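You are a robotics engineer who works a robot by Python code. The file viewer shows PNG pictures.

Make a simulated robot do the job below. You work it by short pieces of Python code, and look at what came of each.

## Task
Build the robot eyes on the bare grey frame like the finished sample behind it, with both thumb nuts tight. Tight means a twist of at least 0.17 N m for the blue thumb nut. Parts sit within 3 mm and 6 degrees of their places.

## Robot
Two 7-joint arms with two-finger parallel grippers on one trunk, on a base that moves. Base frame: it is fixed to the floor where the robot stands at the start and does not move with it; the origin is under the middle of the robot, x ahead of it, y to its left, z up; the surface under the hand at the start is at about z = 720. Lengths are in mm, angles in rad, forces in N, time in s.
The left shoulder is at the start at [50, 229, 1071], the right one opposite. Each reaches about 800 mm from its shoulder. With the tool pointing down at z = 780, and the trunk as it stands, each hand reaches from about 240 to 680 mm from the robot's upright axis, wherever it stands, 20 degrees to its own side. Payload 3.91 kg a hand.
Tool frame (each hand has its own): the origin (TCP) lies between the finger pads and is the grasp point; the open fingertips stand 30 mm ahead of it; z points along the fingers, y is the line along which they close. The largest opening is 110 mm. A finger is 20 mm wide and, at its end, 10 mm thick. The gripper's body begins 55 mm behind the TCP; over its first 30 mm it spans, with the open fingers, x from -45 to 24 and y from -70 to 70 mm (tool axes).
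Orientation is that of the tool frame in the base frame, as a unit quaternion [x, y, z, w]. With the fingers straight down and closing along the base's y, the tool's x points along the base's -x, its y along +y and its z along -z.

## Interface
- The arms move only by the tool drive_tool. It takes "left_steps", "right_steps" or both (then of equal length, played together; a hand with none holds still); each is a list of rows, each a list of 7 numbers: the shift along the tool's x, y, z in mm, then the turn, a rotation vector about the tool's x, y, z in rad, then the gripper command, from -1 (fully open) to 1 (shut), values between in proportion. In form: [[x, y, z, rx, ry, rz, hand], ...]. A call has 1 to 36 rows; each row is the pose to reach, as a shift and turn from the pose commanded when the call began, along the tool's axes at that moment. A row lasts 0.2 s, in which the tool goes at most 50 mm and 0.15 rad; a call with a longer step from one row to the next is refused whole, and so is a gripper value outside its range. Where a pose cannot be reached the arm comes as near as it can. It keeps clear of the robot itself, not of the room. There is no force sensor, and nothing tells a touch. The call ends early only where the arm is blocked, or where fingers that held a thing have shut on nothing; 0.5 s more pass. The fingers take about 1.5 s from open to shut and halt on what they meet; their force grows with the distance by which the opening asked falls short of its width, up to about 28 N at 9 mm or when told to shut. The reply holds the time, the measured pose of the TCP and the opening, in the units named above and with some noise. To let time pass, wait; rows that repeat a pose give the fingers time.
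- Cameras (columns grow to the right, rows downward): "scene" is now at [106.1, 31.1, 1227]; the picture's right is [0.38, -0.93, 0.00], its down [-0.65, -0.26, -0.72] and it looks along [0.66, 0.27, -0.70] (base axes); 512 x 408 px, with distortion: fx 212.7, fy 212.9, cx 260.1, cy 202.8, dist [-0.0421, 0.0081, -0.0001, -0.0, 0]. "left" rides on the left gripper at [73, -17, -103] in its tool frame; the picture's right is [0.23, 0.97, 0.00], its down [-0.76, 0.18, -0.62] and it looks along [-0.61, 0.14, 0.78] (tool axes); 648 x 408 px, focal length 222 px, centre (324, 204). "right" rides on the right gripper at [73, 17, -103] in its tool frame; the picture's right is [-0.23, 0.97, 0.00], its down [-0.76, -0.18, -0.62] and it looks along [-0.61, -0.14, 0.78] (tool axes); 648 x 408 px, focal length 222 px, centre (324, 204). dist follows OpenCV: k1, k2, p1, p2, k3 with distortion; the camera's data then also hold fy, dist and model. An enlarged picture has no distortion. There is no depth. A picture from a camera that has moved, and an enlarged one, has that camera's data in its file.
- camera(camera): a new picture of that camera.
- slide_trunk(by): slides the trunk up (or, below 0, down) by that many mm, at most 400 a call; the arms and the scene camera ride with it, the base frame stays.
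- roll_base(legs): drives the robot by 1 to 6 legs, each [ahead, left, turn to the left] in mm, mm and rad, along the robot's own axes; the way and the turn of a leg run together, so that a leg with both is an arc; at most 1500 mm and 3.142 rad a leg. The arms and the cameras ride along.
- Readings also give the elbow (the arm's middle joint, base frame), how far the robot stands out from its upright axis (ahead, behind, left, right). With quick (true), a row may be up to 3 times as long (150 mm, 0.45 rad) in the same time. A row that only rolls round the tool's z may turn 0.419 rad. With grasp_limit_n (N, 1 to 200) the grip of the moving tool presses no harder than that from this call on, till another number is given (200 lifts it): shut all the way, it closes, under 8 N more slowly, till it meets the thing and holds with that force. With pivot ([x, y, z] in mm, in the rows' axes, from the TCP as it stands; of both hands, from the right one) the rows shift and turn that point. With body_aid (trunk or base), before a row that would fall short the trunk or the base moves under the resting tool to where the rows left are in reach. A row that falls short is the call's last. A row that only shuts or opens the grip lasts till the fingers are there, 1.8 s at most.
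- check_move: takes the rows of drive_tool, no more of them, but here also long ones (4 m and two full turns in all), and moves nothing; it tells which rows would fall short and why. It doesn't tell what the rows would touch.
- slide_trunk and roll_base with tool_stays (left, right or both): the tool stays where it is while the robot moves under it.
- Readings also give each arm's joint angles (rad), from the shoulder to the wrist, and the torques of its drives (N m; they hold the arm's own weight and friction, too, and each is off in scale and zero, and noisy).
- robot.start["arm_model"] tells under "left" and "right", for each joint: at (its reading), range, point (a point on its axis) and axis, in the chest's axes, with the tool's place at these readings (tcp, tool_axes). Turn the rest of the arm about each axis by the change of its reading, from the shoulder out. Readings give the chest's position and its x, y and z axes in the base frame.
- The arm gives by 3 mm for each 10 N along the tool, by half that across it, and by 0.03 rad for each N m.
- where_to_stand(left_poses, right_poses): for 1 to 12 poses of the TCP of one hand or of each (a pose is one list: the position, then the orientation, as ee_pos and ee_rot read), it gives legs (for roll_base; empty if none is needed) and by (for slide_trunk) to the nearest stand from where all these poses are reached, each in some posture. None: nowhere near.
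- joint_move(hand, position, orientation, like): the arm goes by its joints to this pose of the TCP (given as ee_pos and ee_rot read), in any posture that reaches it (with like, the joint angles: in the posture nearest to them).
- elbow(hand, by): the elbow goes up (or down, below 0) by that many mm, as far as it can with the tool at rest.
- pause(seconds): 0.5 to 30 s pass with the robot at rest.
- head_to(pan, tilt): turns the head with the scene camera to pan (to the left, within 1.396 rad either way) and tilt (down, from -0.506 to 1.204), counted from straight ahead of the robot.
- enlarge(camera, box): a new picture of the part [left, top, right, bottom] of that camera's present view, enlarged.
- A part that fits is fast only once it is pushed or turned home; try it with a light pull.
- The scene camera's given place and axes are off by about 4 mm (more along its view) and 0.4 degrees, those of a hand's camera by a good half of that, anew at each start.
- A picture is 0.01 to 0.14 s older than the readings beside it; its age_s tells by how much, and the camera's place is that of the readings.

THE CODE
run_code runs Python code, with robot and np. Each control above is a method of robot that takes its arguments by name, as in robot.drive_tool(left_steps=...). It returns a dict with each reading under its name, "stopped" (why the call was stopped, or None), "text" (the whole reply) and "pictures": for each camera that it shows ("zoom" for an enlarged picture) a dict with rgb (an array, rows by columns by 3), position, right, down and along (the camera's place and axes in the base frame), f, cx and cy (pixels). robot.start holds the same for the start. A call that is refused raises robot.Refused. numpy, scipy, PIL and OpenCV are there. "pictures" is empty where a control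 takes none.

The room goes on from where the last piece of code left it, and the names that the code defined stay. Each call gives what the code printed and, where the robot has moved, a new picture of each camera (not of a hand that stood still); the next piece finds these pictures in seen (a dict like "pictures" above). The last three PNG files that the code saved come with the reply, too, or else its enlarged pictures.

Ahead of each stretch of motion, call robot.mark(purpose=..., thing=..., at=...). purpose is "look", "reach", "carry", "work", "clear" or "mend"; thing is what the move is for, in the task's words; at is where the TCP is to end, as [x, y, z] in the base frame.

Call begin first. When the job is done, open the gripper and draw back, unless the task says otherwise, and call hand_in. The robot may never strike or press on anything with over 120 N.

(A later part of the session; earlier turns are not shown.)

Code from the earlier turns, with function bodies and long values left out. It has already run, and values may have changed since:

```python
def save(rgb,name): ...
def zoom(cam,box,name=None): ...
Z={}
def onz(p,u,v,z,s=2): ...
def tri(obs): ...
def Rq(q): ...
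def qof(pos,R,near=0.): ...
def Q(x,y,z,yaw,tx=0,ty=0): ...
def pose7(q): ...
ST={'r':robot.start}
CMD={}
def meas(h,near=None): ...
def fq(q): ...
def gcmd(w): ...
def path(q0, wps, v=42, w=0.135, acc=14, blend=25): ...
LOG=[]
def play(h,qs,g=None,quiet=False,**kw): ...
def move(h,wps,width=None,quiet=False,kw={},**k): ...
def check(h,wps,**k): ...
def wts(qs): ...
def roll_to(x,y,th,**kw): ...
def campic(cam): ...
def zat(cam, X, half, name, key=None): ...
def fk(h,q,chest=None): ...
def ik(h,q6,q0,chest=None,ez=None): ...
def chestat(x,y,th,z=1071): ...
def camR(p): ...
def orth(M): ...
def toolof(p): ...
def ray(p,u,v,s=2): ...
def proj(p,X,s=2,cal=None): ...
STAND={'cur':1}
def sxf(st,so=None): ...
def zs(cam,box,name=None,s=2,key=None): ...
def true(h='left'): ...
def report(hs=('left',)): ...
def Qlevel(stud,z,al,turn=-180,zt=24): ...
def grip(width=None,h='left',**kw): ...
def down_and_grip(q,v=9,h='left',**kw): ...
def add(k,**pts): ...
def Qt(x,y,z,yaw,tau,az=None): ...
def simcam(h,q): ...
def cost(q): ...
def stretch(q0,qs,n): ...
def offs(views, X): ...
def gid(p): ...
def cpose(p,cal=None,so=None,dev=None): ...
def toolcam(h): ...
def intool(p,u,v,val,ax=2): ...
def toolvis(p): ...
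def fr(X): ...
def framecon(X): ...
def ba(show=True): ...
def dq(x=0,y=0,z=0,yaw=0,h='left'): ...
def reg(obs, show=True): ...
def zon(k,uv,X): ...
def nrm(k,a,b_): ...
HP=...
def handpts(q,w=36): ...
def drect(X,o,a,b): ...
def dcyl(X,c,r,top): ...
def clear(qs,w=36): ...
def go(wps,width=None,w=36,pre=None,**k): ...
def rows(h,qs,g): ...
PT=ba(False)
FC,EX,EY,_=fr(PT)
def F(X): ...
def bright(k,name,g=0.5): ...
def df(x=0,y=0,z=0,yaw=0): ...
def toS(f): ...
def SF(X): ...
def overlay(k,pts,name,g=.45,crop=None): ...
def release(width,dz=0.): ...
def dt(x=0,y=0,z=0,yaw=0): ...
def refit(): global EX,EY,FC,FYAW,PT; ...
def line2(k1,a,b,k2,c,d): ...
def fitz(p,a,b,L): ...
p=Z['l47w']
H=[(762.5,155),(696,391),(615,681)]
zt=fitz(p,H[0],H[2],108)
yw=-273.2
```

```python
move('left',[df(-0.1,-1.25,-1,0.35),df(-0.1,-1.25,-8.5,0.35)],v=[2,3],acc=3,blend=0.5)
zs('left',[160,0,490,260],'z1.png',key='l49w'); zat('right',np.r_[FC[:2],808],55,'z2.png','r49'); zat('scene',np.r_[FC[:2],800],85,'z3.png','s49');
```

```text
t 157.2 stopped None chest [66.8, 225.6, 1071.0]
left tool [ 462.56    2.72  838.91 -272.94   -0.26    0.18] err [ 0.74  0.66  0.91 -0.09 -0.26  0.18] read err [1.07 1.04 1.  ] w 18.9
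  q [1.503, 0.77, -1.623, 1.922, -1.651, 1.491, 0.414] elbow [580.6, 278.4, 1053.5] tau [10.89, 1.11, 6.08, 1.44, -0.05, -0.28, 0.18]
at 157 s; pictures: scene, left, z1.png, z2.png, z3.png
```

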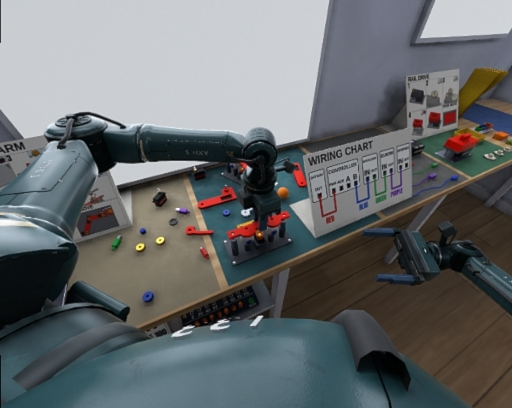

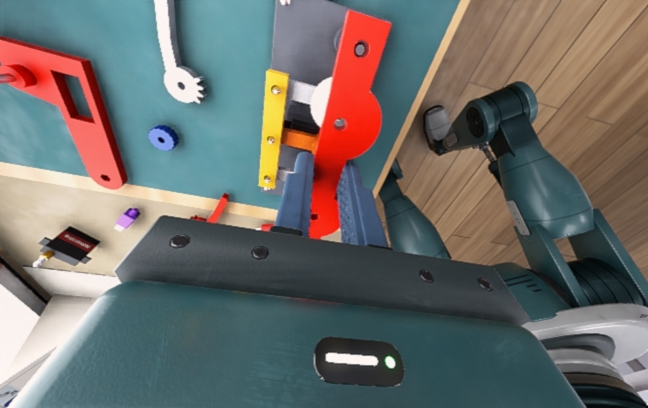

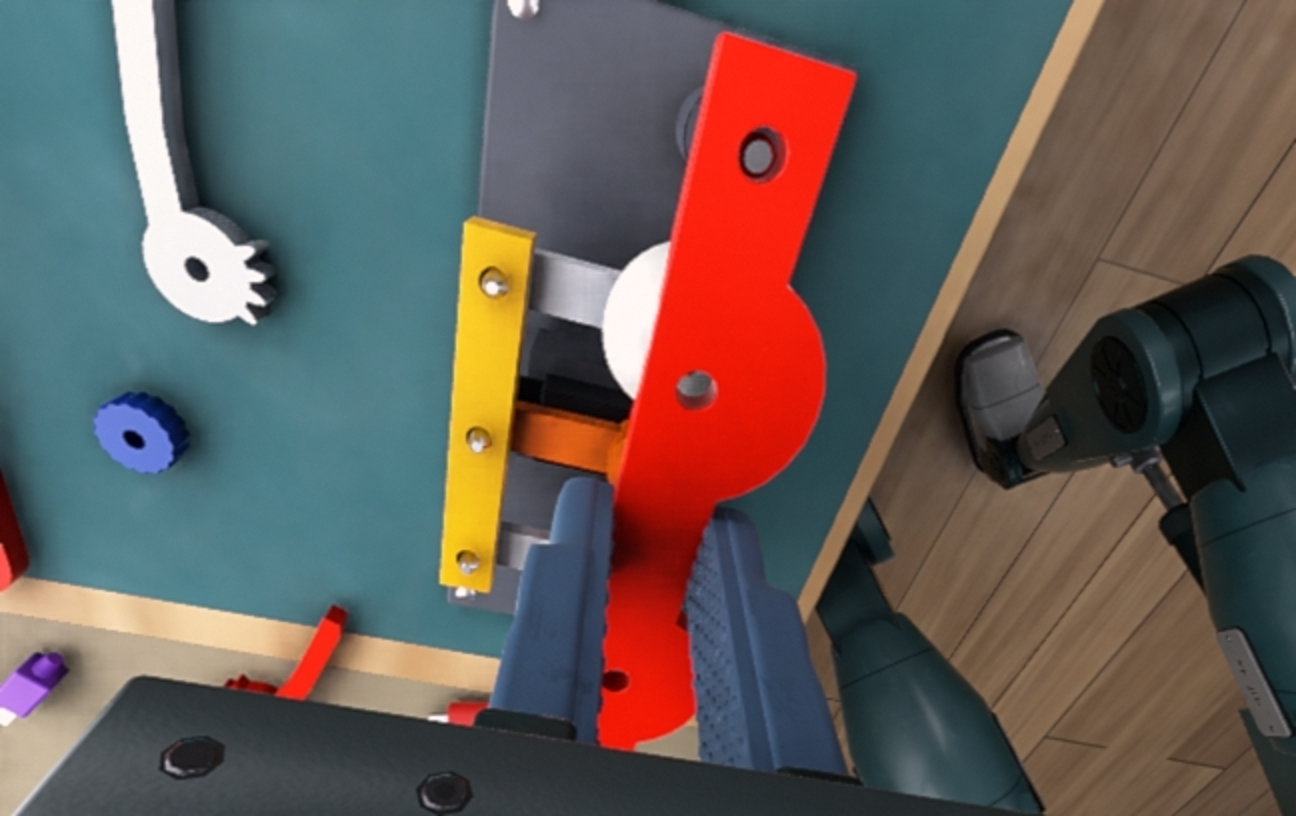

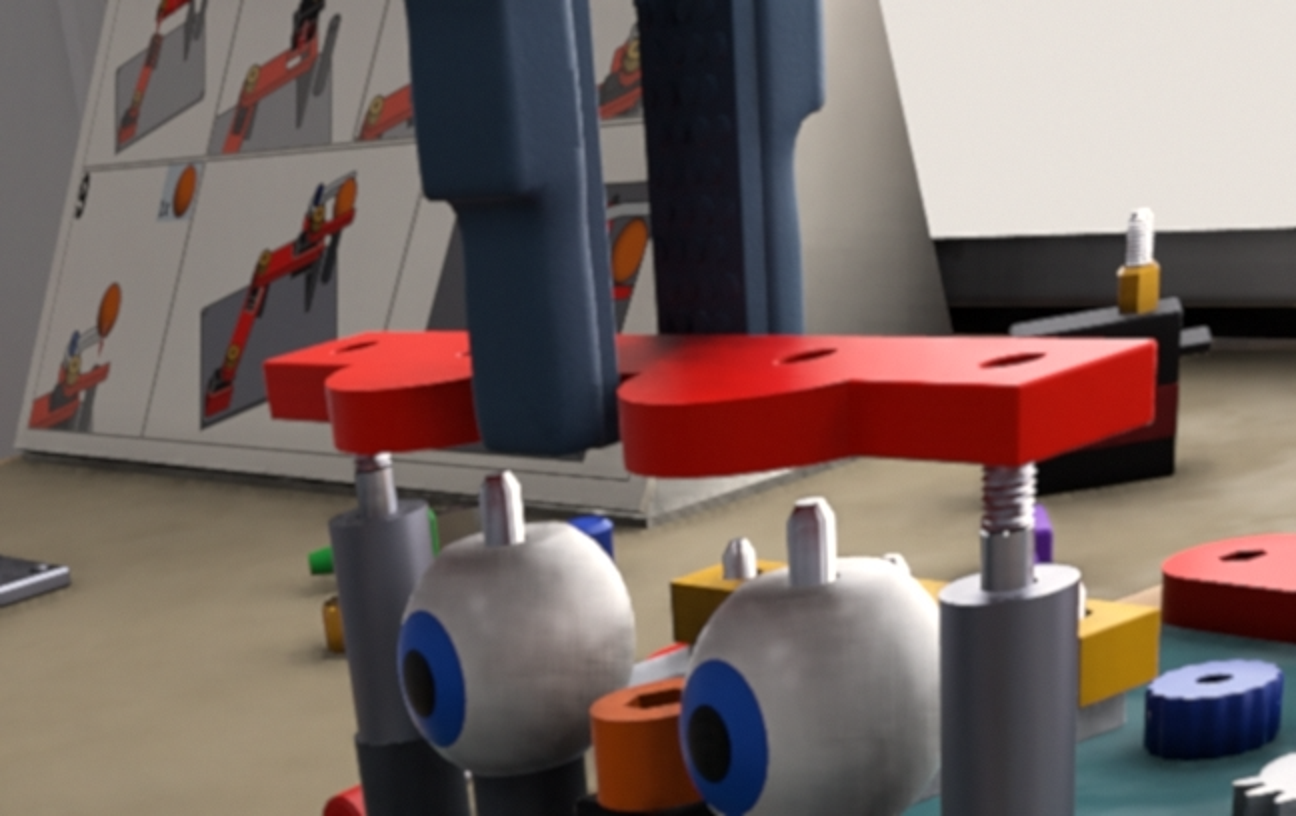

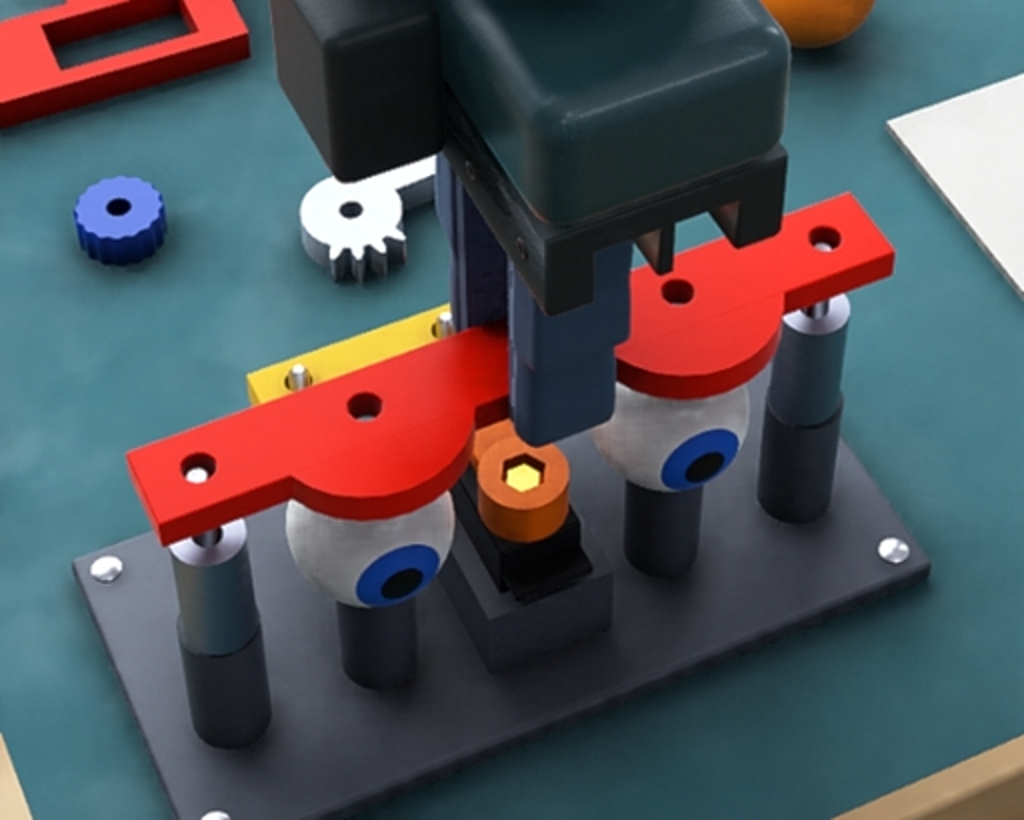

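```python
reg({'r49':{'studR':(1010,397),'pinR':(811,499),'pinL':(501,472),'nutR':(1214,678.5)}},False)
zb=zon('r49',(1012,359),PT['studR']); zsp=zon('r49',(1010,585),PT['studR']); print(zb,zsp,zon('r49',(358,346),PT['studL']))
d=zb-8-zsp; print(d)
move('left',[df(-0.1,0.25,-d-0.3)],v=5,acc=4)
zs('left',[160,0,490,260],'z1.png',key='l50w'); zat('right',np.r_[FC[:2],808],55,'z2.png','r50'); zat('scene',np.r_[FC[:2],800],85,'z3.png','s50');
```

```text
815.8683773212475 792.9171527726013 815.8184030893422
14.951224548646223
t 158.4 stopped None chest [66.3, 226.3, 1070.1]
left tool [ 462.59    3.02  830.77 -272.89   -0.25   -0.03] err [ 0.85  0.7   8.02 -0.04 -0.25 -0.03] read err [1.16 1.09 7.25] w 18.9
  q [1.484, 0.764, -1.632, 1.915, -1.67, 1.475, 0.414] elbow [577.9, 277.8, 1046.4] tau [6.98, -0.41, 2.88, 0.63, -0.43, -0.82, 0.14]
at 158 s; pictures: scene, left, z1.png, z2.png, z3.png
```

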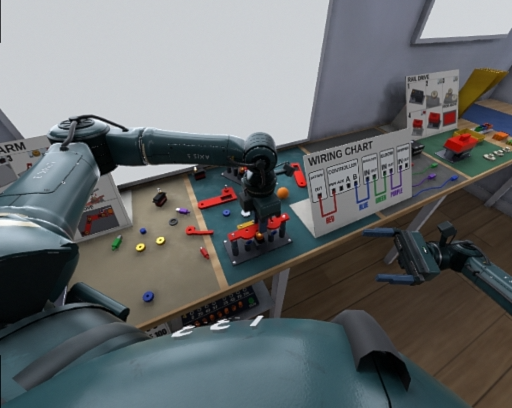

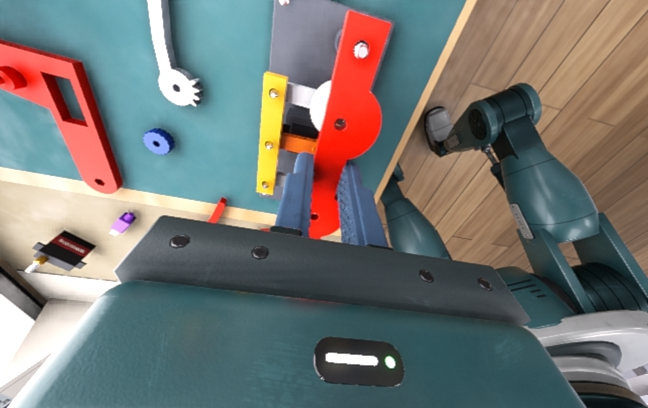

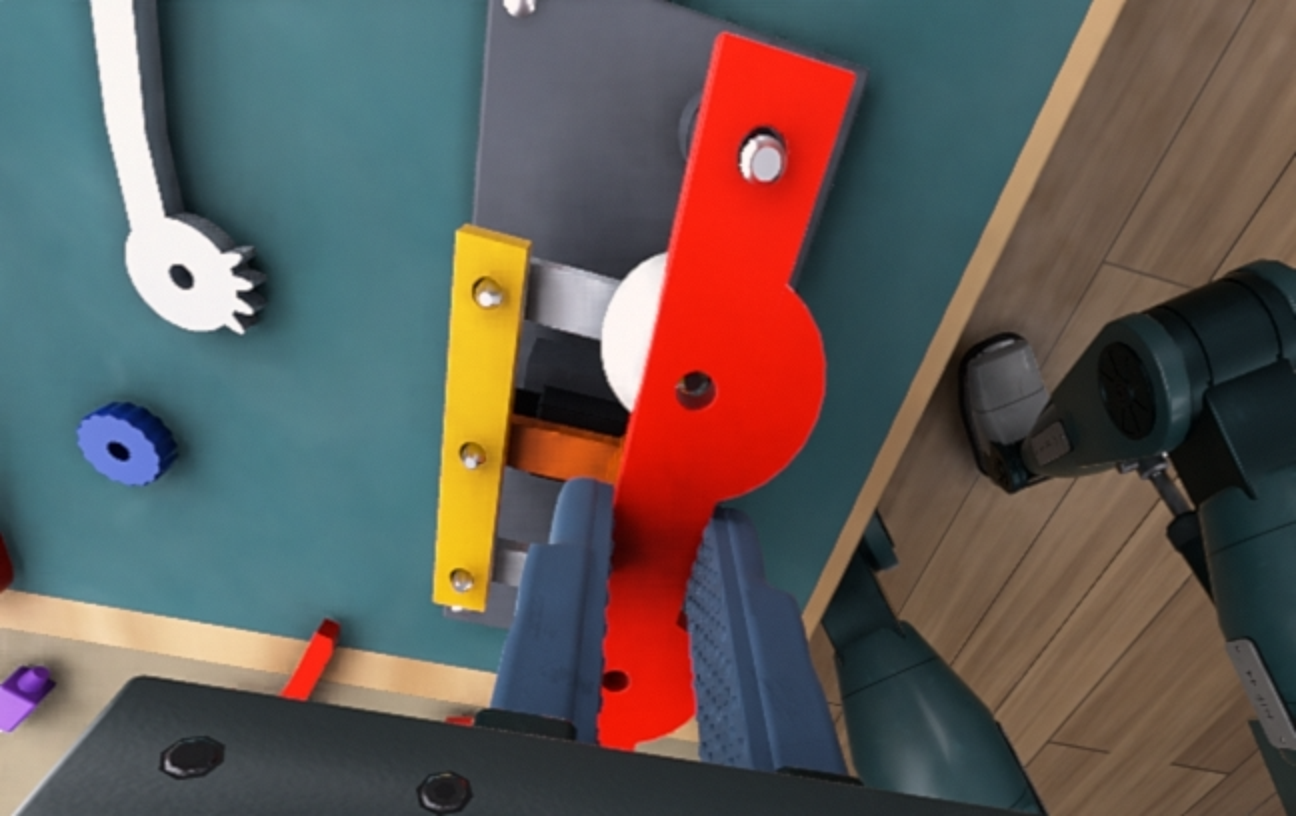

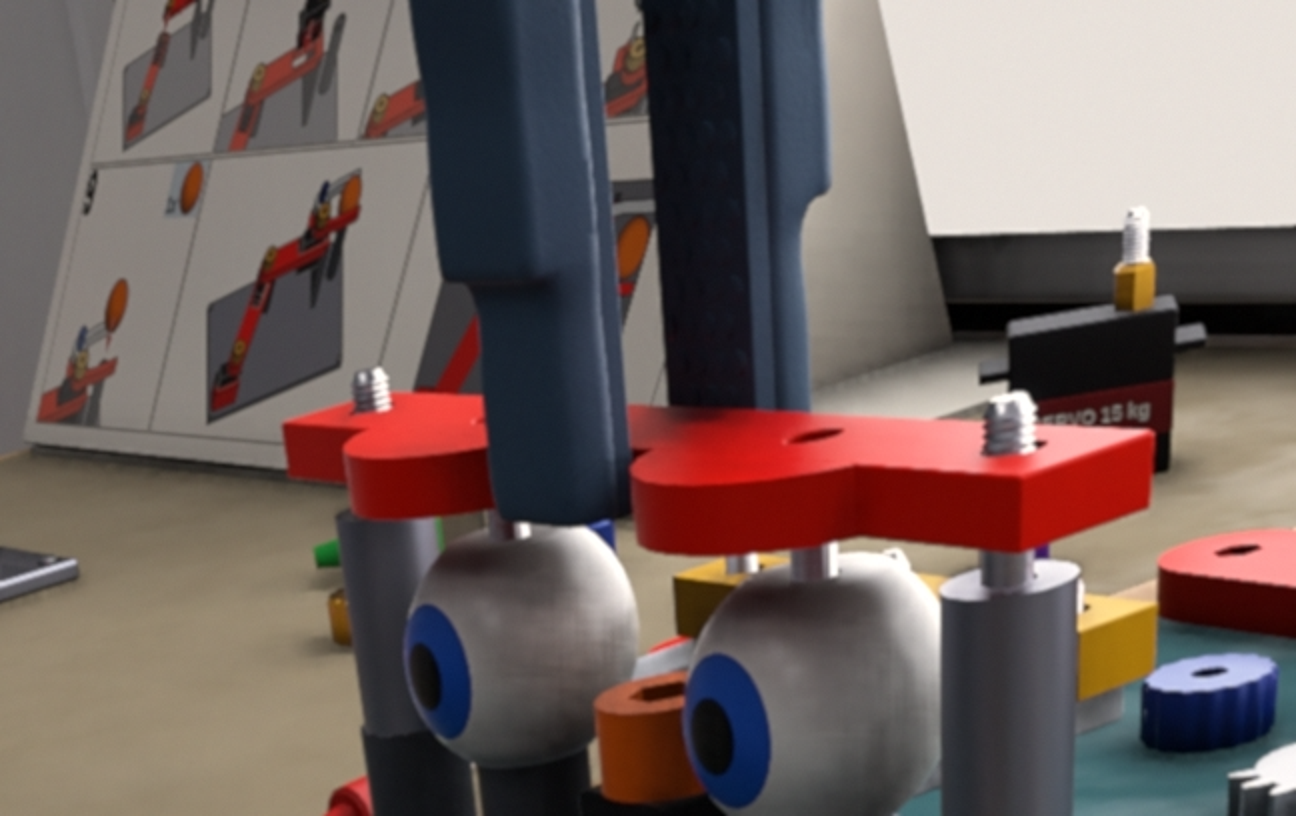

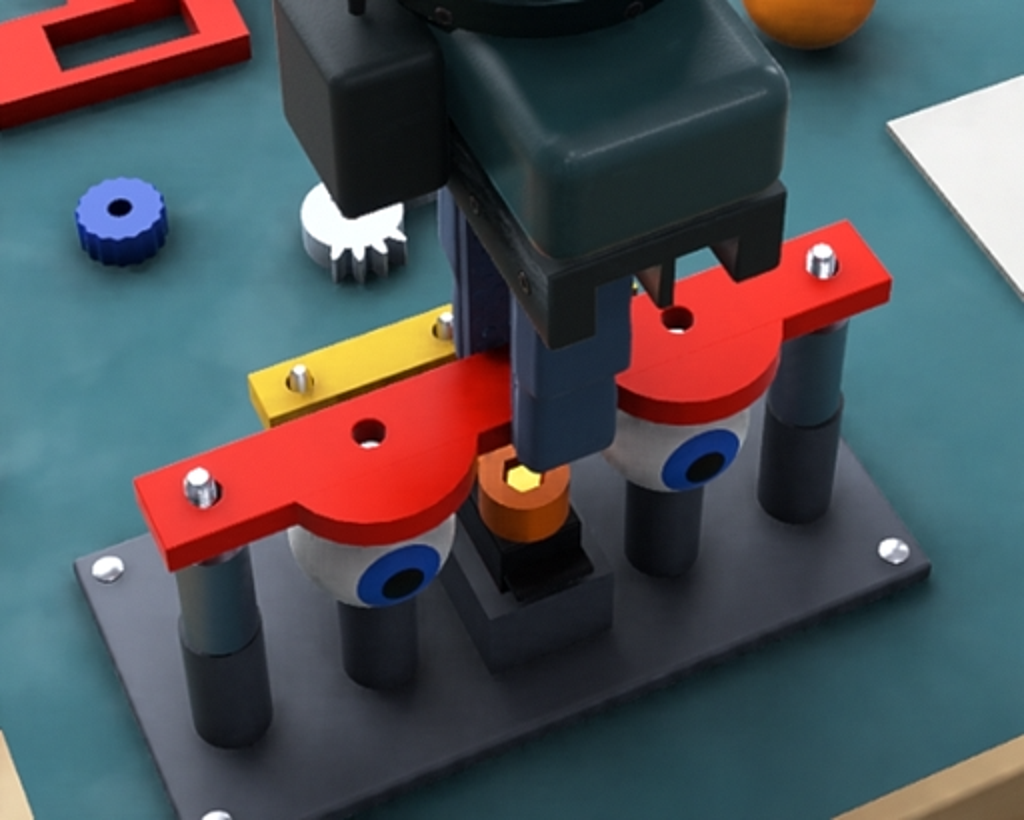

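```python
zs('left',[322,24,400,73],'z1.png',key='l50'); zs('left',[302,98,380,147],'z2.png',key='l50b');
zat('scene',np.r_[FC[:2],800]+EY*50,50,'z3.png','s50b');
reg({'r50':{'studR':(1011,393),'studL':(370,369),'nutR':(1210,671.5)}})
print(zon('r50',(1014,447),PT['studR']),zon('r50',(816,435.5),PT['pinR']),zon('r50',(374,408),PT['studL']))
```

```text
reg ['r50'] [ 0.32 -0.49  0.1   0.48 -0.6  -0.18] res [ 0.3  0.4 -0.3 -0.1  0.  -0.4]
806.7643980572577 806.6777855154628 806.8742275826104
at 158 s; pictures: z1.png, z2.png, z3.png
```

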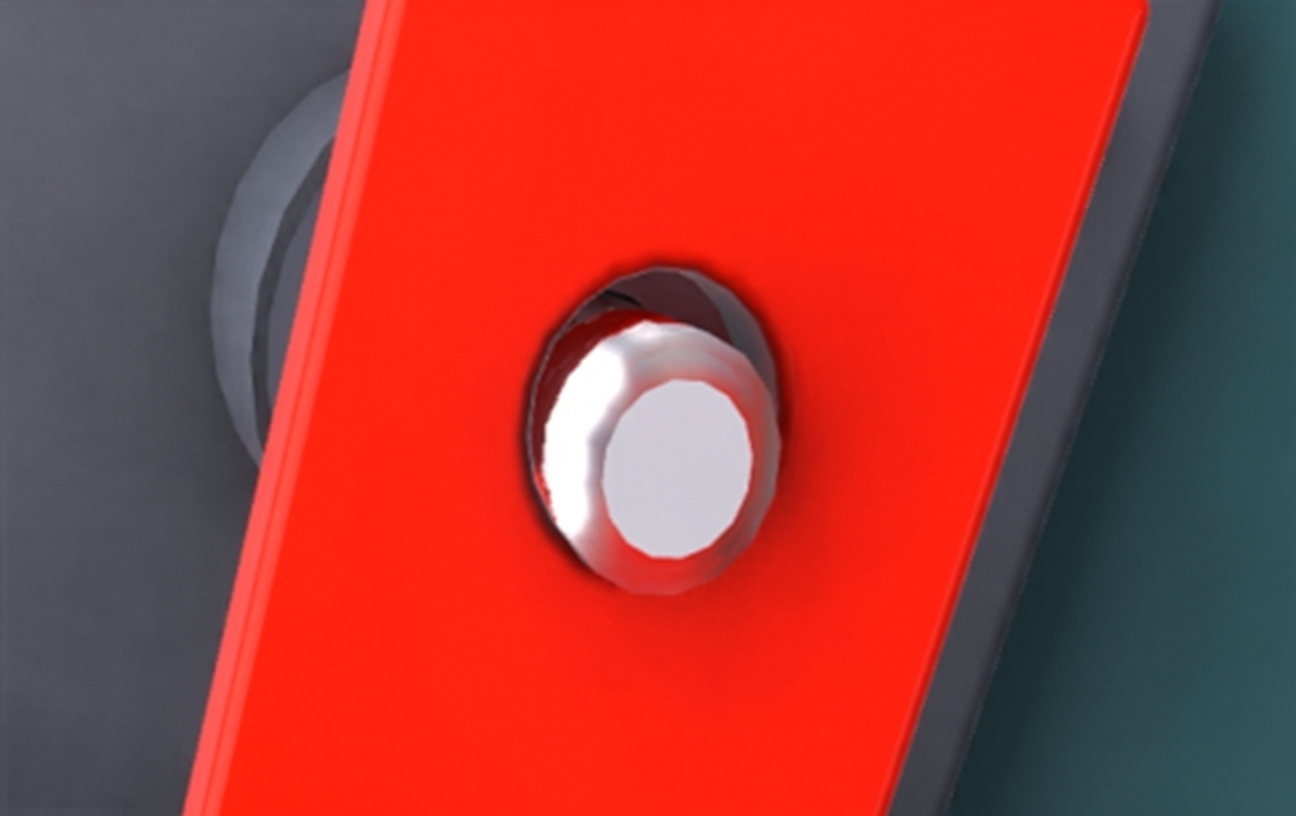

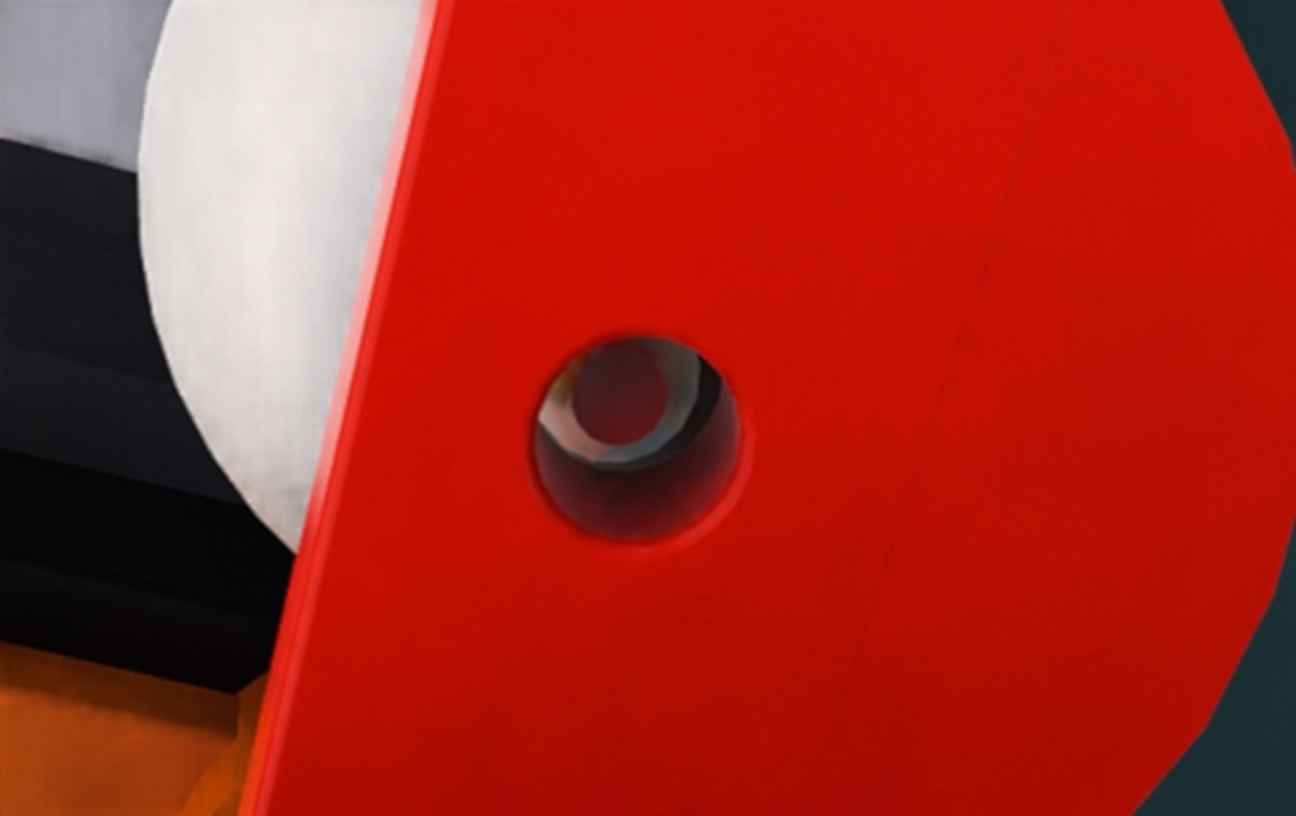

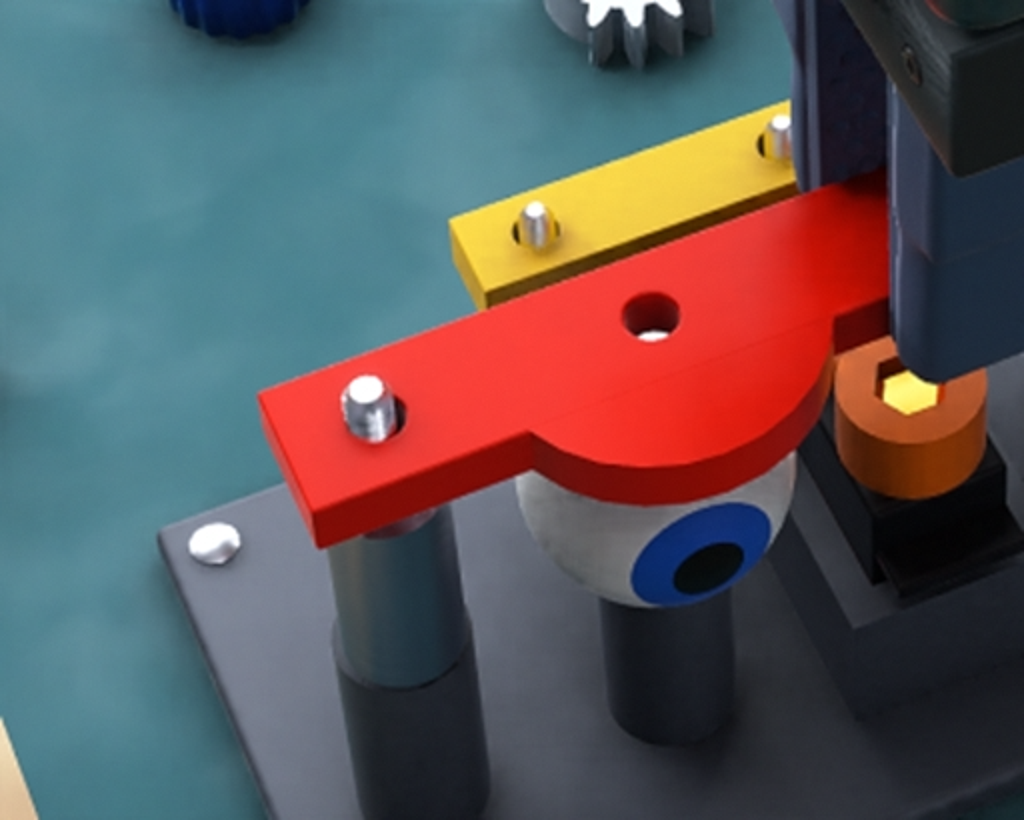

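```python
p=Z['l50']; print(intool(p,652,418,22.65), intool(p,677,468,22.65-5.45))
robot.mark(purpose='carry',thing='brow',at=[461.8,2.9,823.5])
qs=[df(0,0.1,4),df(0,0.3,7.5),df(0,0.55,8.5),df(0,0.55,7),df(0,0.55,4),df(0,0.55,1.5),df(0,0.55,0.5)]
play('left',qs)
zs('left',[322,24,400,73],'z1.png',key='l51'); zat('right',np.r_[FC[:2],808],55,'z2.png','r51'); zat('scene',np.r_[FC[:2],800],85,'z3.png','s51');
```

```text
[70.34 -0.12 22.65] [69.62  0.07 17.2 ]
t 160.2 stopped None chest [66.5, 224.6, 1070.7]
left tool [ 462.92    3.62  825.22 -273.02   -0.16    0.1 ] err [ 1.14  0.76  1.97 -0.17 -0.16  0.1 ] read err [0.93 0.34 1.75] w 18.9
  q [1.477, 0.766, -1.634, 1.916, -1.677, 1.47, 0.412] elbow [580.6, 283.5, 1046.7] tau [10.3, 0.95, 5.94, 1.43, 0.21, -0.28, 0.22]
at 160 s; pictures: scene, left, z1.png, z2.png, z3.png
```

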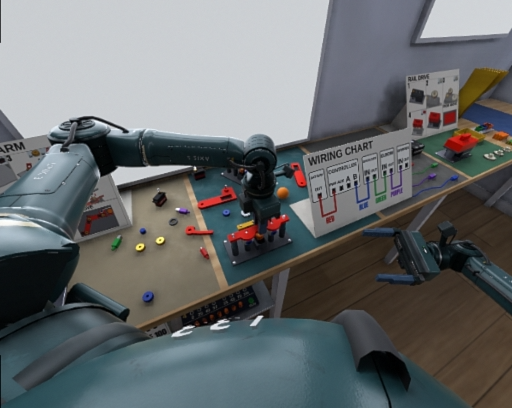

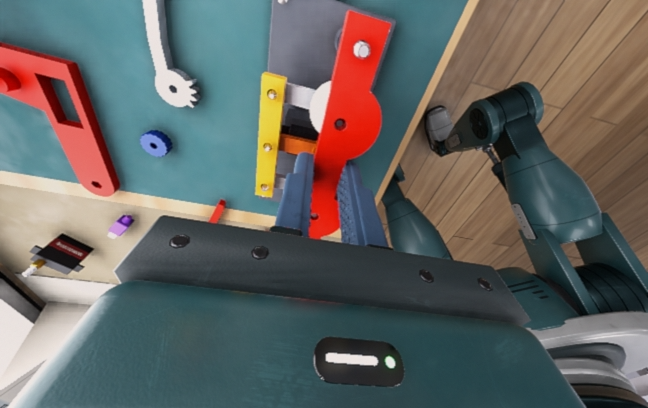

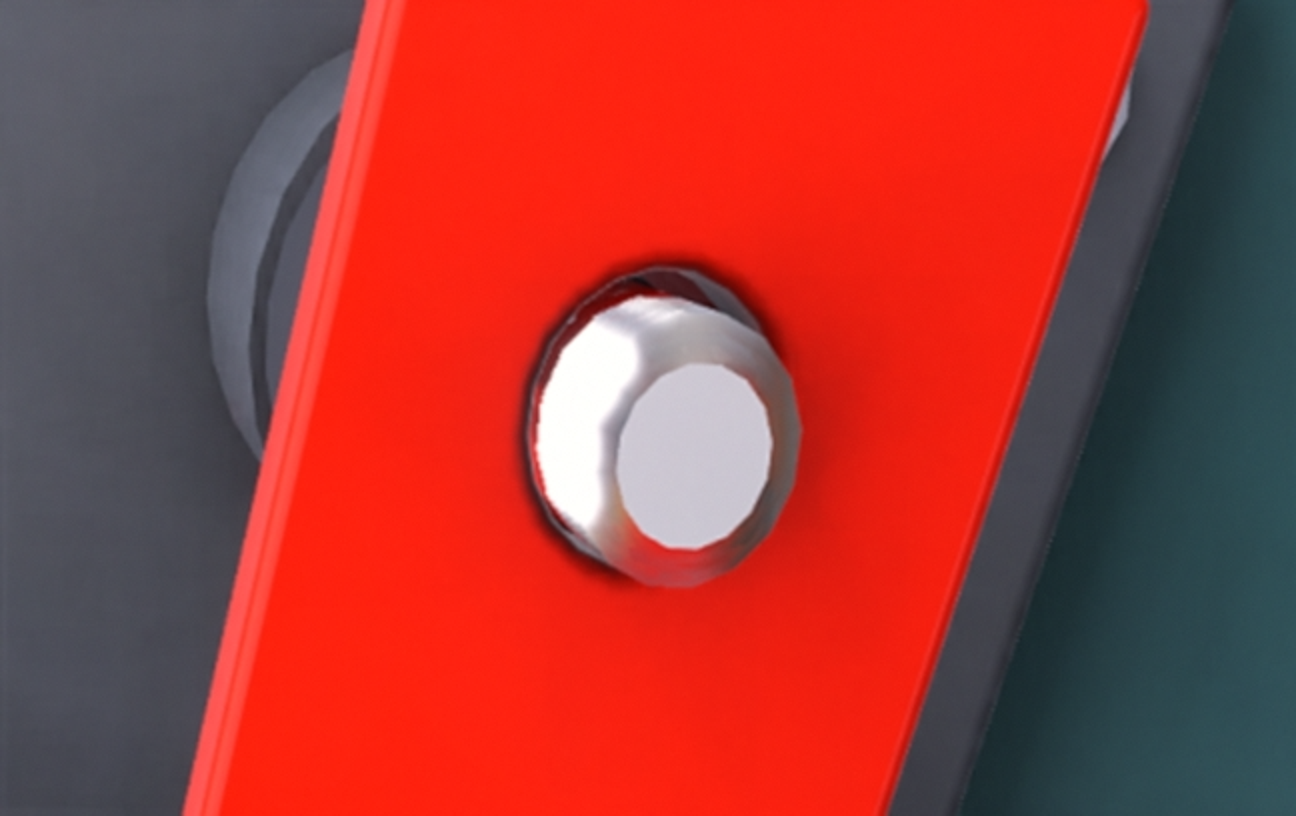

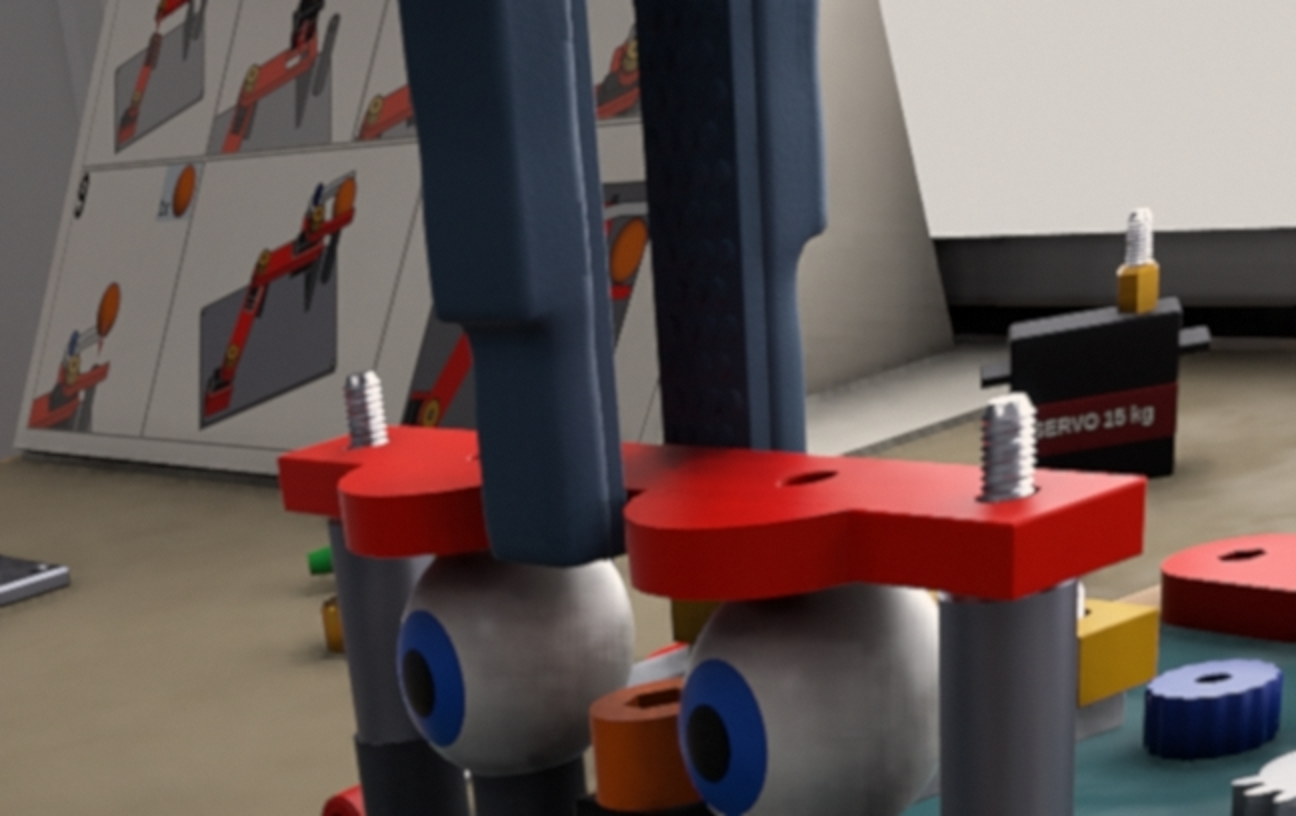

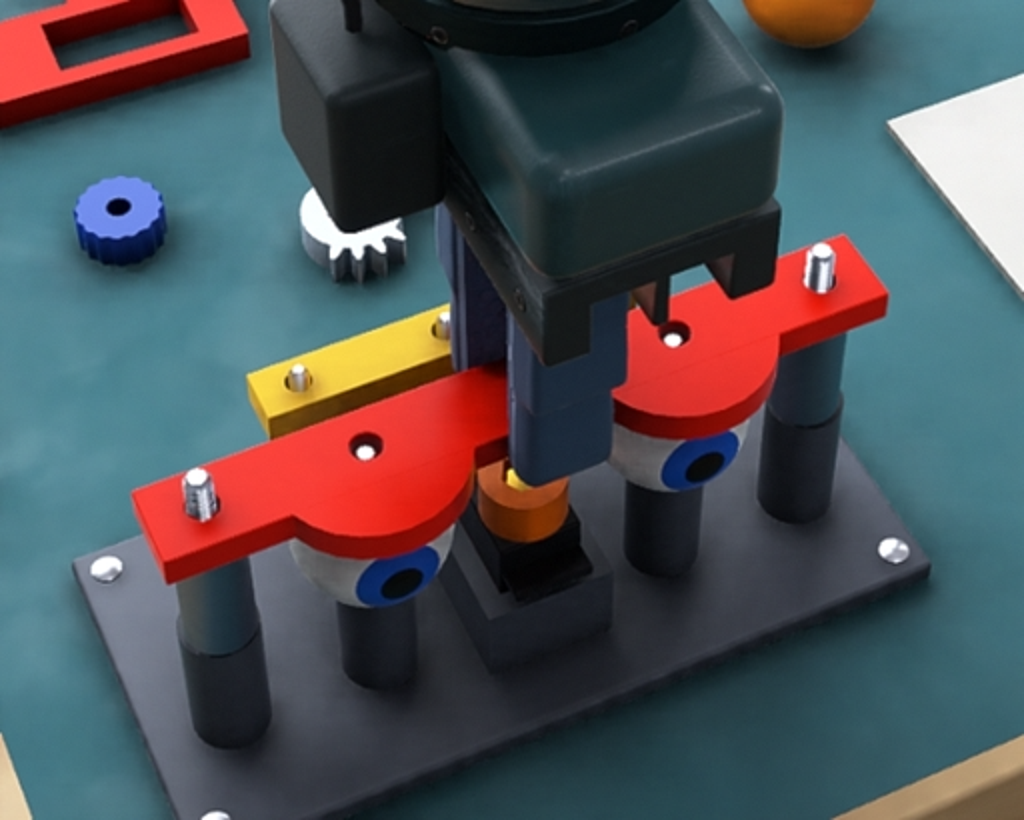

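```python
for y in range(-470,-110,20):
    print(y,end=' '); clear(np.array([Q(458.2,-66.9,832,y)]),40)
clear(np.array([Q(466.6,76.7,832,y) for y in range(-470,-110,10)]),40)
```

```text
-470 clear: poster 416 chart 48 studs 18 jig 493 sample 165 minz 802
-450 clear: poster 439 chart 50 studs 18 jig 499 sample 164 minz 802
-430 clear: poster 428 chart 56 studs 18 jig 519 sample 164 minz 802
-410 clear: poster 427 chart 50 studs 13 jig 520 sample 174 minz 802
-390 clear: poster 429 chart 51 studs 3 jig 517 sample 181 minz 802
-370 clear: poster 427 chart 34 studs 5 jig 521 sample 184 minz 802
-350 clear: poster 433 chart 33 studs 2 jig 517 sample 181 minz 802
-330 clear: poster 445 chart 35 studs 6 jig 522 sample 173 minz 802
-310 clear: poster 448 chart 32 studs 15 jig 536 sample 164 minz 802
-290 clear: poster 446 chart 48 studs 18 jig 538 sample 165 minz 802
-270 clear: poster 439 chart 26 studs 18 jig 537 sample 164 minz 802
-250 clear: poster 428 chart 26 studs 18 jig 532 sample 164 minz 802
-230 clear: poster 427 chart 28 studs 13 jig 520 sample 172 minz 802
-210 clear: poster 429 chart 51 studs 3 jig 517 sample 168 minz 802
-190 clear: poster 427 chart 34 studs 5 jig 521 sample 168 minz 802
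-170 clear: poster 412 chart 33 studs 2 jig 517 sample 177 minz 802
-150 clear: poster 404 chart 35 studs 6 jig 507 sample 173 minz 802
-130 clear: poster 404 chart 32 studs 15 jig 494 sample 164 minz 802
clear: poster 303 chart 132 studs 2 jig 363 sample 212 minz 802
at 160 s; pictures: none, as the robot has not moved
```

```python
q0=dq(0,0,-1.3)
for yw in (-274,-230,-190,-150):
    wps=[q0+np.r_[0,0,42,0,0,0], Q(462,200,862,(yw-274)/2), Q(456,308.8,810,yw), Q(456,308.8,751,yw)]
    qs=path(q0,wps,v=[16,45,45,12],blend=18); print(yw,len(qs)); clear(qs,40)
    print(robot.check_move(left_steps=rows('left',qs,gcmd(40)))['text'])
q=np.array(ST['r']['left_joint angles'])
for z in (751,775,810,860): print(z, ik('left',Q(456,308.8,z,-230),np.array([1.37,2.0,-1.98,2.3,-1.9,1.07,0.3])))
print(HP)
```

```text
-274 16
clear: poster 210 chart 66 studs 23 jig 176 sample 180 minz 721
left hand would fall short: row 9, 10, 11, 12, 13, 14, 15, 16 (row 9: joint 4 at its end (1 is at the shoulder); short by 42.0 mm and 0.0 rad; the last pose is in reach with the trunk moved by 50.0 mm; with body_aid the robot looks for a place from which the rows are in reach)
-230 16
clear: poster 211 chart 66 studs 24 jig 156 sample 180 minz 721
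left hand would fall short: row 9, 10, 11, 12, 13, 14, 15, 16 (row 9: joint 4 at its end (1 is at the shoulder); short by 42.0 mm and 0.122 rad; the last pose is in reach with the trunk moved by 50.0 mm; with body_aid the robot looks for a place from which the rows are in reach)
-190 18
clear: poster 202 chart 66 studs 23 jig 156 sample 181 minz 721
left hand would fall short: row 9, 10, 11, 12, 13, 14, 15, 16, 17, 18 (row 9: joint 4 at its end (1 is at the shoulder); short by 16.0 mm and 0.087 rad; the last pose is in reach with the trunk moved by 50.0 mm; with body_aid the robot looks for a place from which the rows are in reach)
-150 23
clear: poster 222 chart 66 studs 23 jig 143 sample 181 minz 721
left hand would fall short: row 12, 13, 14, 15, 16, 17, 18, 19, 20, 21, 22, 23 (row 12: joint 4 at its end (1 is at the shoulder); short by 12.0 mm and 0.087 rad; the last pose is in reach with the trunk moved by 50.0 mm; with body_aid the robot looks for a place from which the rows are in reach)
751 (array([ 1.34,  1.84, -2.04,  2.51, -2.13,  1.13,  0.79]), np.float64(2.5266930082273404))
775 (array([-0.67,  2.53, -0.54,  2.51, -2.86,  0.23,  2.09]), np.float64(13.751455049636515))
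810 (array([-0.47,  2.57, -0.61,  2.51, -1.84,  0.15,  1.06]), np.float64(26.576161374956463))
860 (array([ 0.1 ,  2.37, -0.71,  2.51, -1.28,  0.67,  0.43]), np.float64(36.36432442957283))
[[ -24.    -64.    -55.  ]
 [ -24.    -64.   -110.  ]
 [ -24.    -32.    -55.  ]
 [ -24.    -32.   -110.  ]
 [ -24.      0.    -55.  ]
 [ -24.      0.   -110.  ]
 [ -24.     32.    -55.  ]
 [ -24.     32.   -110.  ]
 [ -24.     64.    -55.  ]
 [ -24.     64.   -110.  ]
 [  24.    -64.    -55.  ]
 [  24.    -64.   -110.  ]
 [  24.    -32.    -55.  ]
 [  24.    -32.   -110.  ]
 [  24.      0.    -55.  ]
 [  24.      0.   -110.  ]
 [  24.     32.    -55.  ]
 [  24.     32.   -110.  ]
 [  24.     64.    -55.  ]
 [  24.     64.   -110.  ]
 [ -45.    -18.    -55.  ]
 [ -45.    -18.   -100.  ]
 [ -45.     18.    -55.  ]
 [ -45.     18.   -100.  ]
 [  81.41  -34.37  -93.23]
 [ 105.74  -40.03 -124.47]
 [  58.59  -29.05 -111.97]
 [  82.92  -34.72 -143.21]
 [  88.21   -5.15  -93.23]
 [ 112.54  -10.81 -124.47]
 [  65.39    0.17 -111.97]
 [  89.72   -5.5  -143.21]
 [  45.      0.   -140.  ]
 [  45.      0.   -220.  ]
 [  31.83   31.81 -140.  ]
 [  31.83   31.81 -220.  ]
 [   0.04   45.   -140.  ]
 [   0.04   45.   -220.  ]
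 [ -31.78   31.86 -140.  ]
 [ -31.78   31.86 -220.  ]
 [ -45.      0.07 -140.  ]
 [ -45.      0.07 -220.  ]
 [ -31.88  -31.76 -140.  ]
 [ -31.88  -31.76 -220.  ]
 [  -0.11  -45.   -140.  ]
 [  -0.11  -45.   -220.  ]
 [  31.73  -31.91 -140.  ]
 [  31.73  -31.91 -220.  ]]
at 160 s; pictures: scene
```

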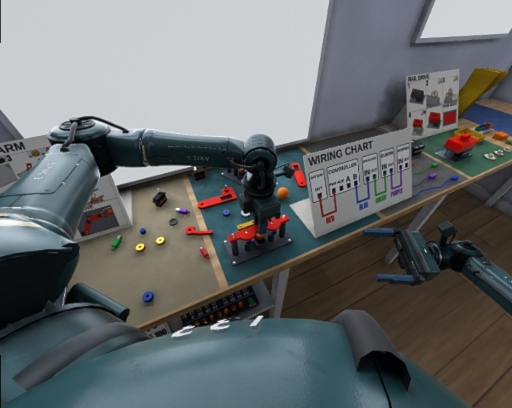

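```python
for up in (60,80):
  for yw in (-230,-200):
    wps=[Q(462,200,850-up,(yw*2-274)/3), Q(456,308.8,800-up,yw), Q(456,308.8,751-up,yw),Q(456,308.8,790-up,yw),Q(466,170,870-up,-150),Q(466.6,76.7,870-up,-132),Q(466.6,76.7,835-up,-132)]
    qs=path(q0,wps,v=45,blend=18); print(up,yw,len(qs))
    print(robot.check_move(left_steps=rows('left',qs,gcmd(40)))['text'])
for up in (70,):
  for S in ('studL','studR'):
    for yw in (-120,-125,-130,-135,-140,-455,-460,-465,-470,-475):
        x,y,_=PT[S]; qs=path(q0,[Q(x,y,835-up,yw)],v=45,w=0.3); print(S,yw,robot.check_move(left_steps=rows('left',qs,gcmd(40)))['text'][:130])
```

```text
60 -230 25
every row is in reach
60 -200 23
every row is in reach
80 -230 25
every row is in reach
80 -200 23
every row is in reach
studL -120 every row is in reach
studL -125 every row is in reach
studL -130 every row is in reach
studL -135 every row is in reach
studL -140 every row is in reach
studL -455 every row is in reach
studL -460 every row is in reach
studL -465 every row is in reach
studL -470 every row is in reach
studL -475 every row is in reach
studR -120 every row is in reach
studR -125 every row is in reach
studR -130 every row is in reach
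studR -135 every row is in reach
studR -140 every row is in reach
studR -455 every row is in reach
studR -460 every row is in reach
studR -465 every row is in reach
studR -470 left hand would fall short: row 14 (row 14: joint 7 at its end (1 is at the shoulder); short by 2.0 mm and 0.07 rad; another postu
studR -475 left hand would fall short: row 14, 15 (row 14: joint 7 at its end (1 is at the shoulder); short by 3.0 mm and 0.105 rad; another
at 160 s; pictures: scene
```

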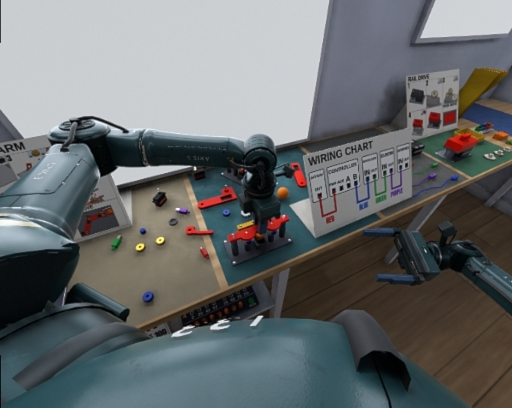

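```python
print(STAND)
release(42,-1.2)
robot.mark(purpose='clear',thing='brow',at=[461.8,2.9,882])
c0=np.array(ST['r']['chest position'])
r=robot.slide_trunk(by=60); ST['r']=r; print(r['text'])
for h in CMD: CMD[h][2]+=60
report(('left','right'))
zat('right',np.r_[FC[:2],790],60,'z2.png','r52'); zat('scene',np.r_[FC[:2],790],85,'z3.png','s52');
```

```text
{'cur': 2}
t: 162.3
left_ee_pos: [461.7, 2.6, 883.5]
left_ee_rot: [-0.687, 0.726, 0.001, -0.001]
left_grip_width: 41.8
left_joint angles: [1.484, 0.763, -1.649, 1.913, -1.676, 1.457, 0.412]
left_joint torques: [11.68, 1.83, 6.27, 1.27, 0.09, -0.02, 0.2]
left_elbow: [577.6, 277.1, 1107.6]
right_ee_pos: [256.4, -214.4, 855.1]
right_ee_rot: [0.615, 0.36, 0.622, -0.324]
right_grip_width: 109.6
right_joint angles: [0.866, 0.63, -1.194, 1.019, -0.447, 1.527, -1.965]
right_joint torques: [12.46, 2.86, 3.17, 1.81, 0.97, -0.05, 0.11]
right_elbow: [-76.9, -222.1, 967.1]
trunk travel left (down, up): [-351.0, 152.0]
robot x, y, heading: [63.7, 225.8, -0.879]
stands out: [573.0, 295.0, 489.0, 464.0]
chest position: [66.3, 225.6, 1130.7]
chest axes: [[0.6372, -0.7707, -0.0002], [0.7707, 0.6372, 0.0], [0.0001, -0.0001, 1.0]]
head pan, tilt: [0.384, 0.771]
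t 162.3 stopped None chest [66.3, 225.6, 1130.7]
left tool [ 461.72    1.85  882.86 -273.13   -0.21    0.12] err [-0.06 -1.01  0.81 -0.28 -0.21  0.12] read err [-0.07 -0.26  1.45] w 41.8
  q [1.484, 0.763, -1.649, 1.913, -1.676, 1.457, 0.412] elbow [577.6, 277.1, 1107.6] tau [11.68, 1.83, 6.27, 1.27, 0.09, -0.02, 0.2]
right tool [ 256.16 -215.    854.14 -119.39   75.53  -47.46] err [ 1.21 -0.28  0.63  0.11 -0.01  0.17] read err [1.44 0.32 1.59] w 109.6
  q [0.866, 0.63, -1.194, 1.019, -0.447, 1.527, -1.965] elbow [-76.9, -222.1, 967.1] tau [12.46, 2.86, 3.17, 1.81, 0.97, -0.05, 0.11]
at 162 s; pictures: scene, right, left, z2.png, z3.png
```

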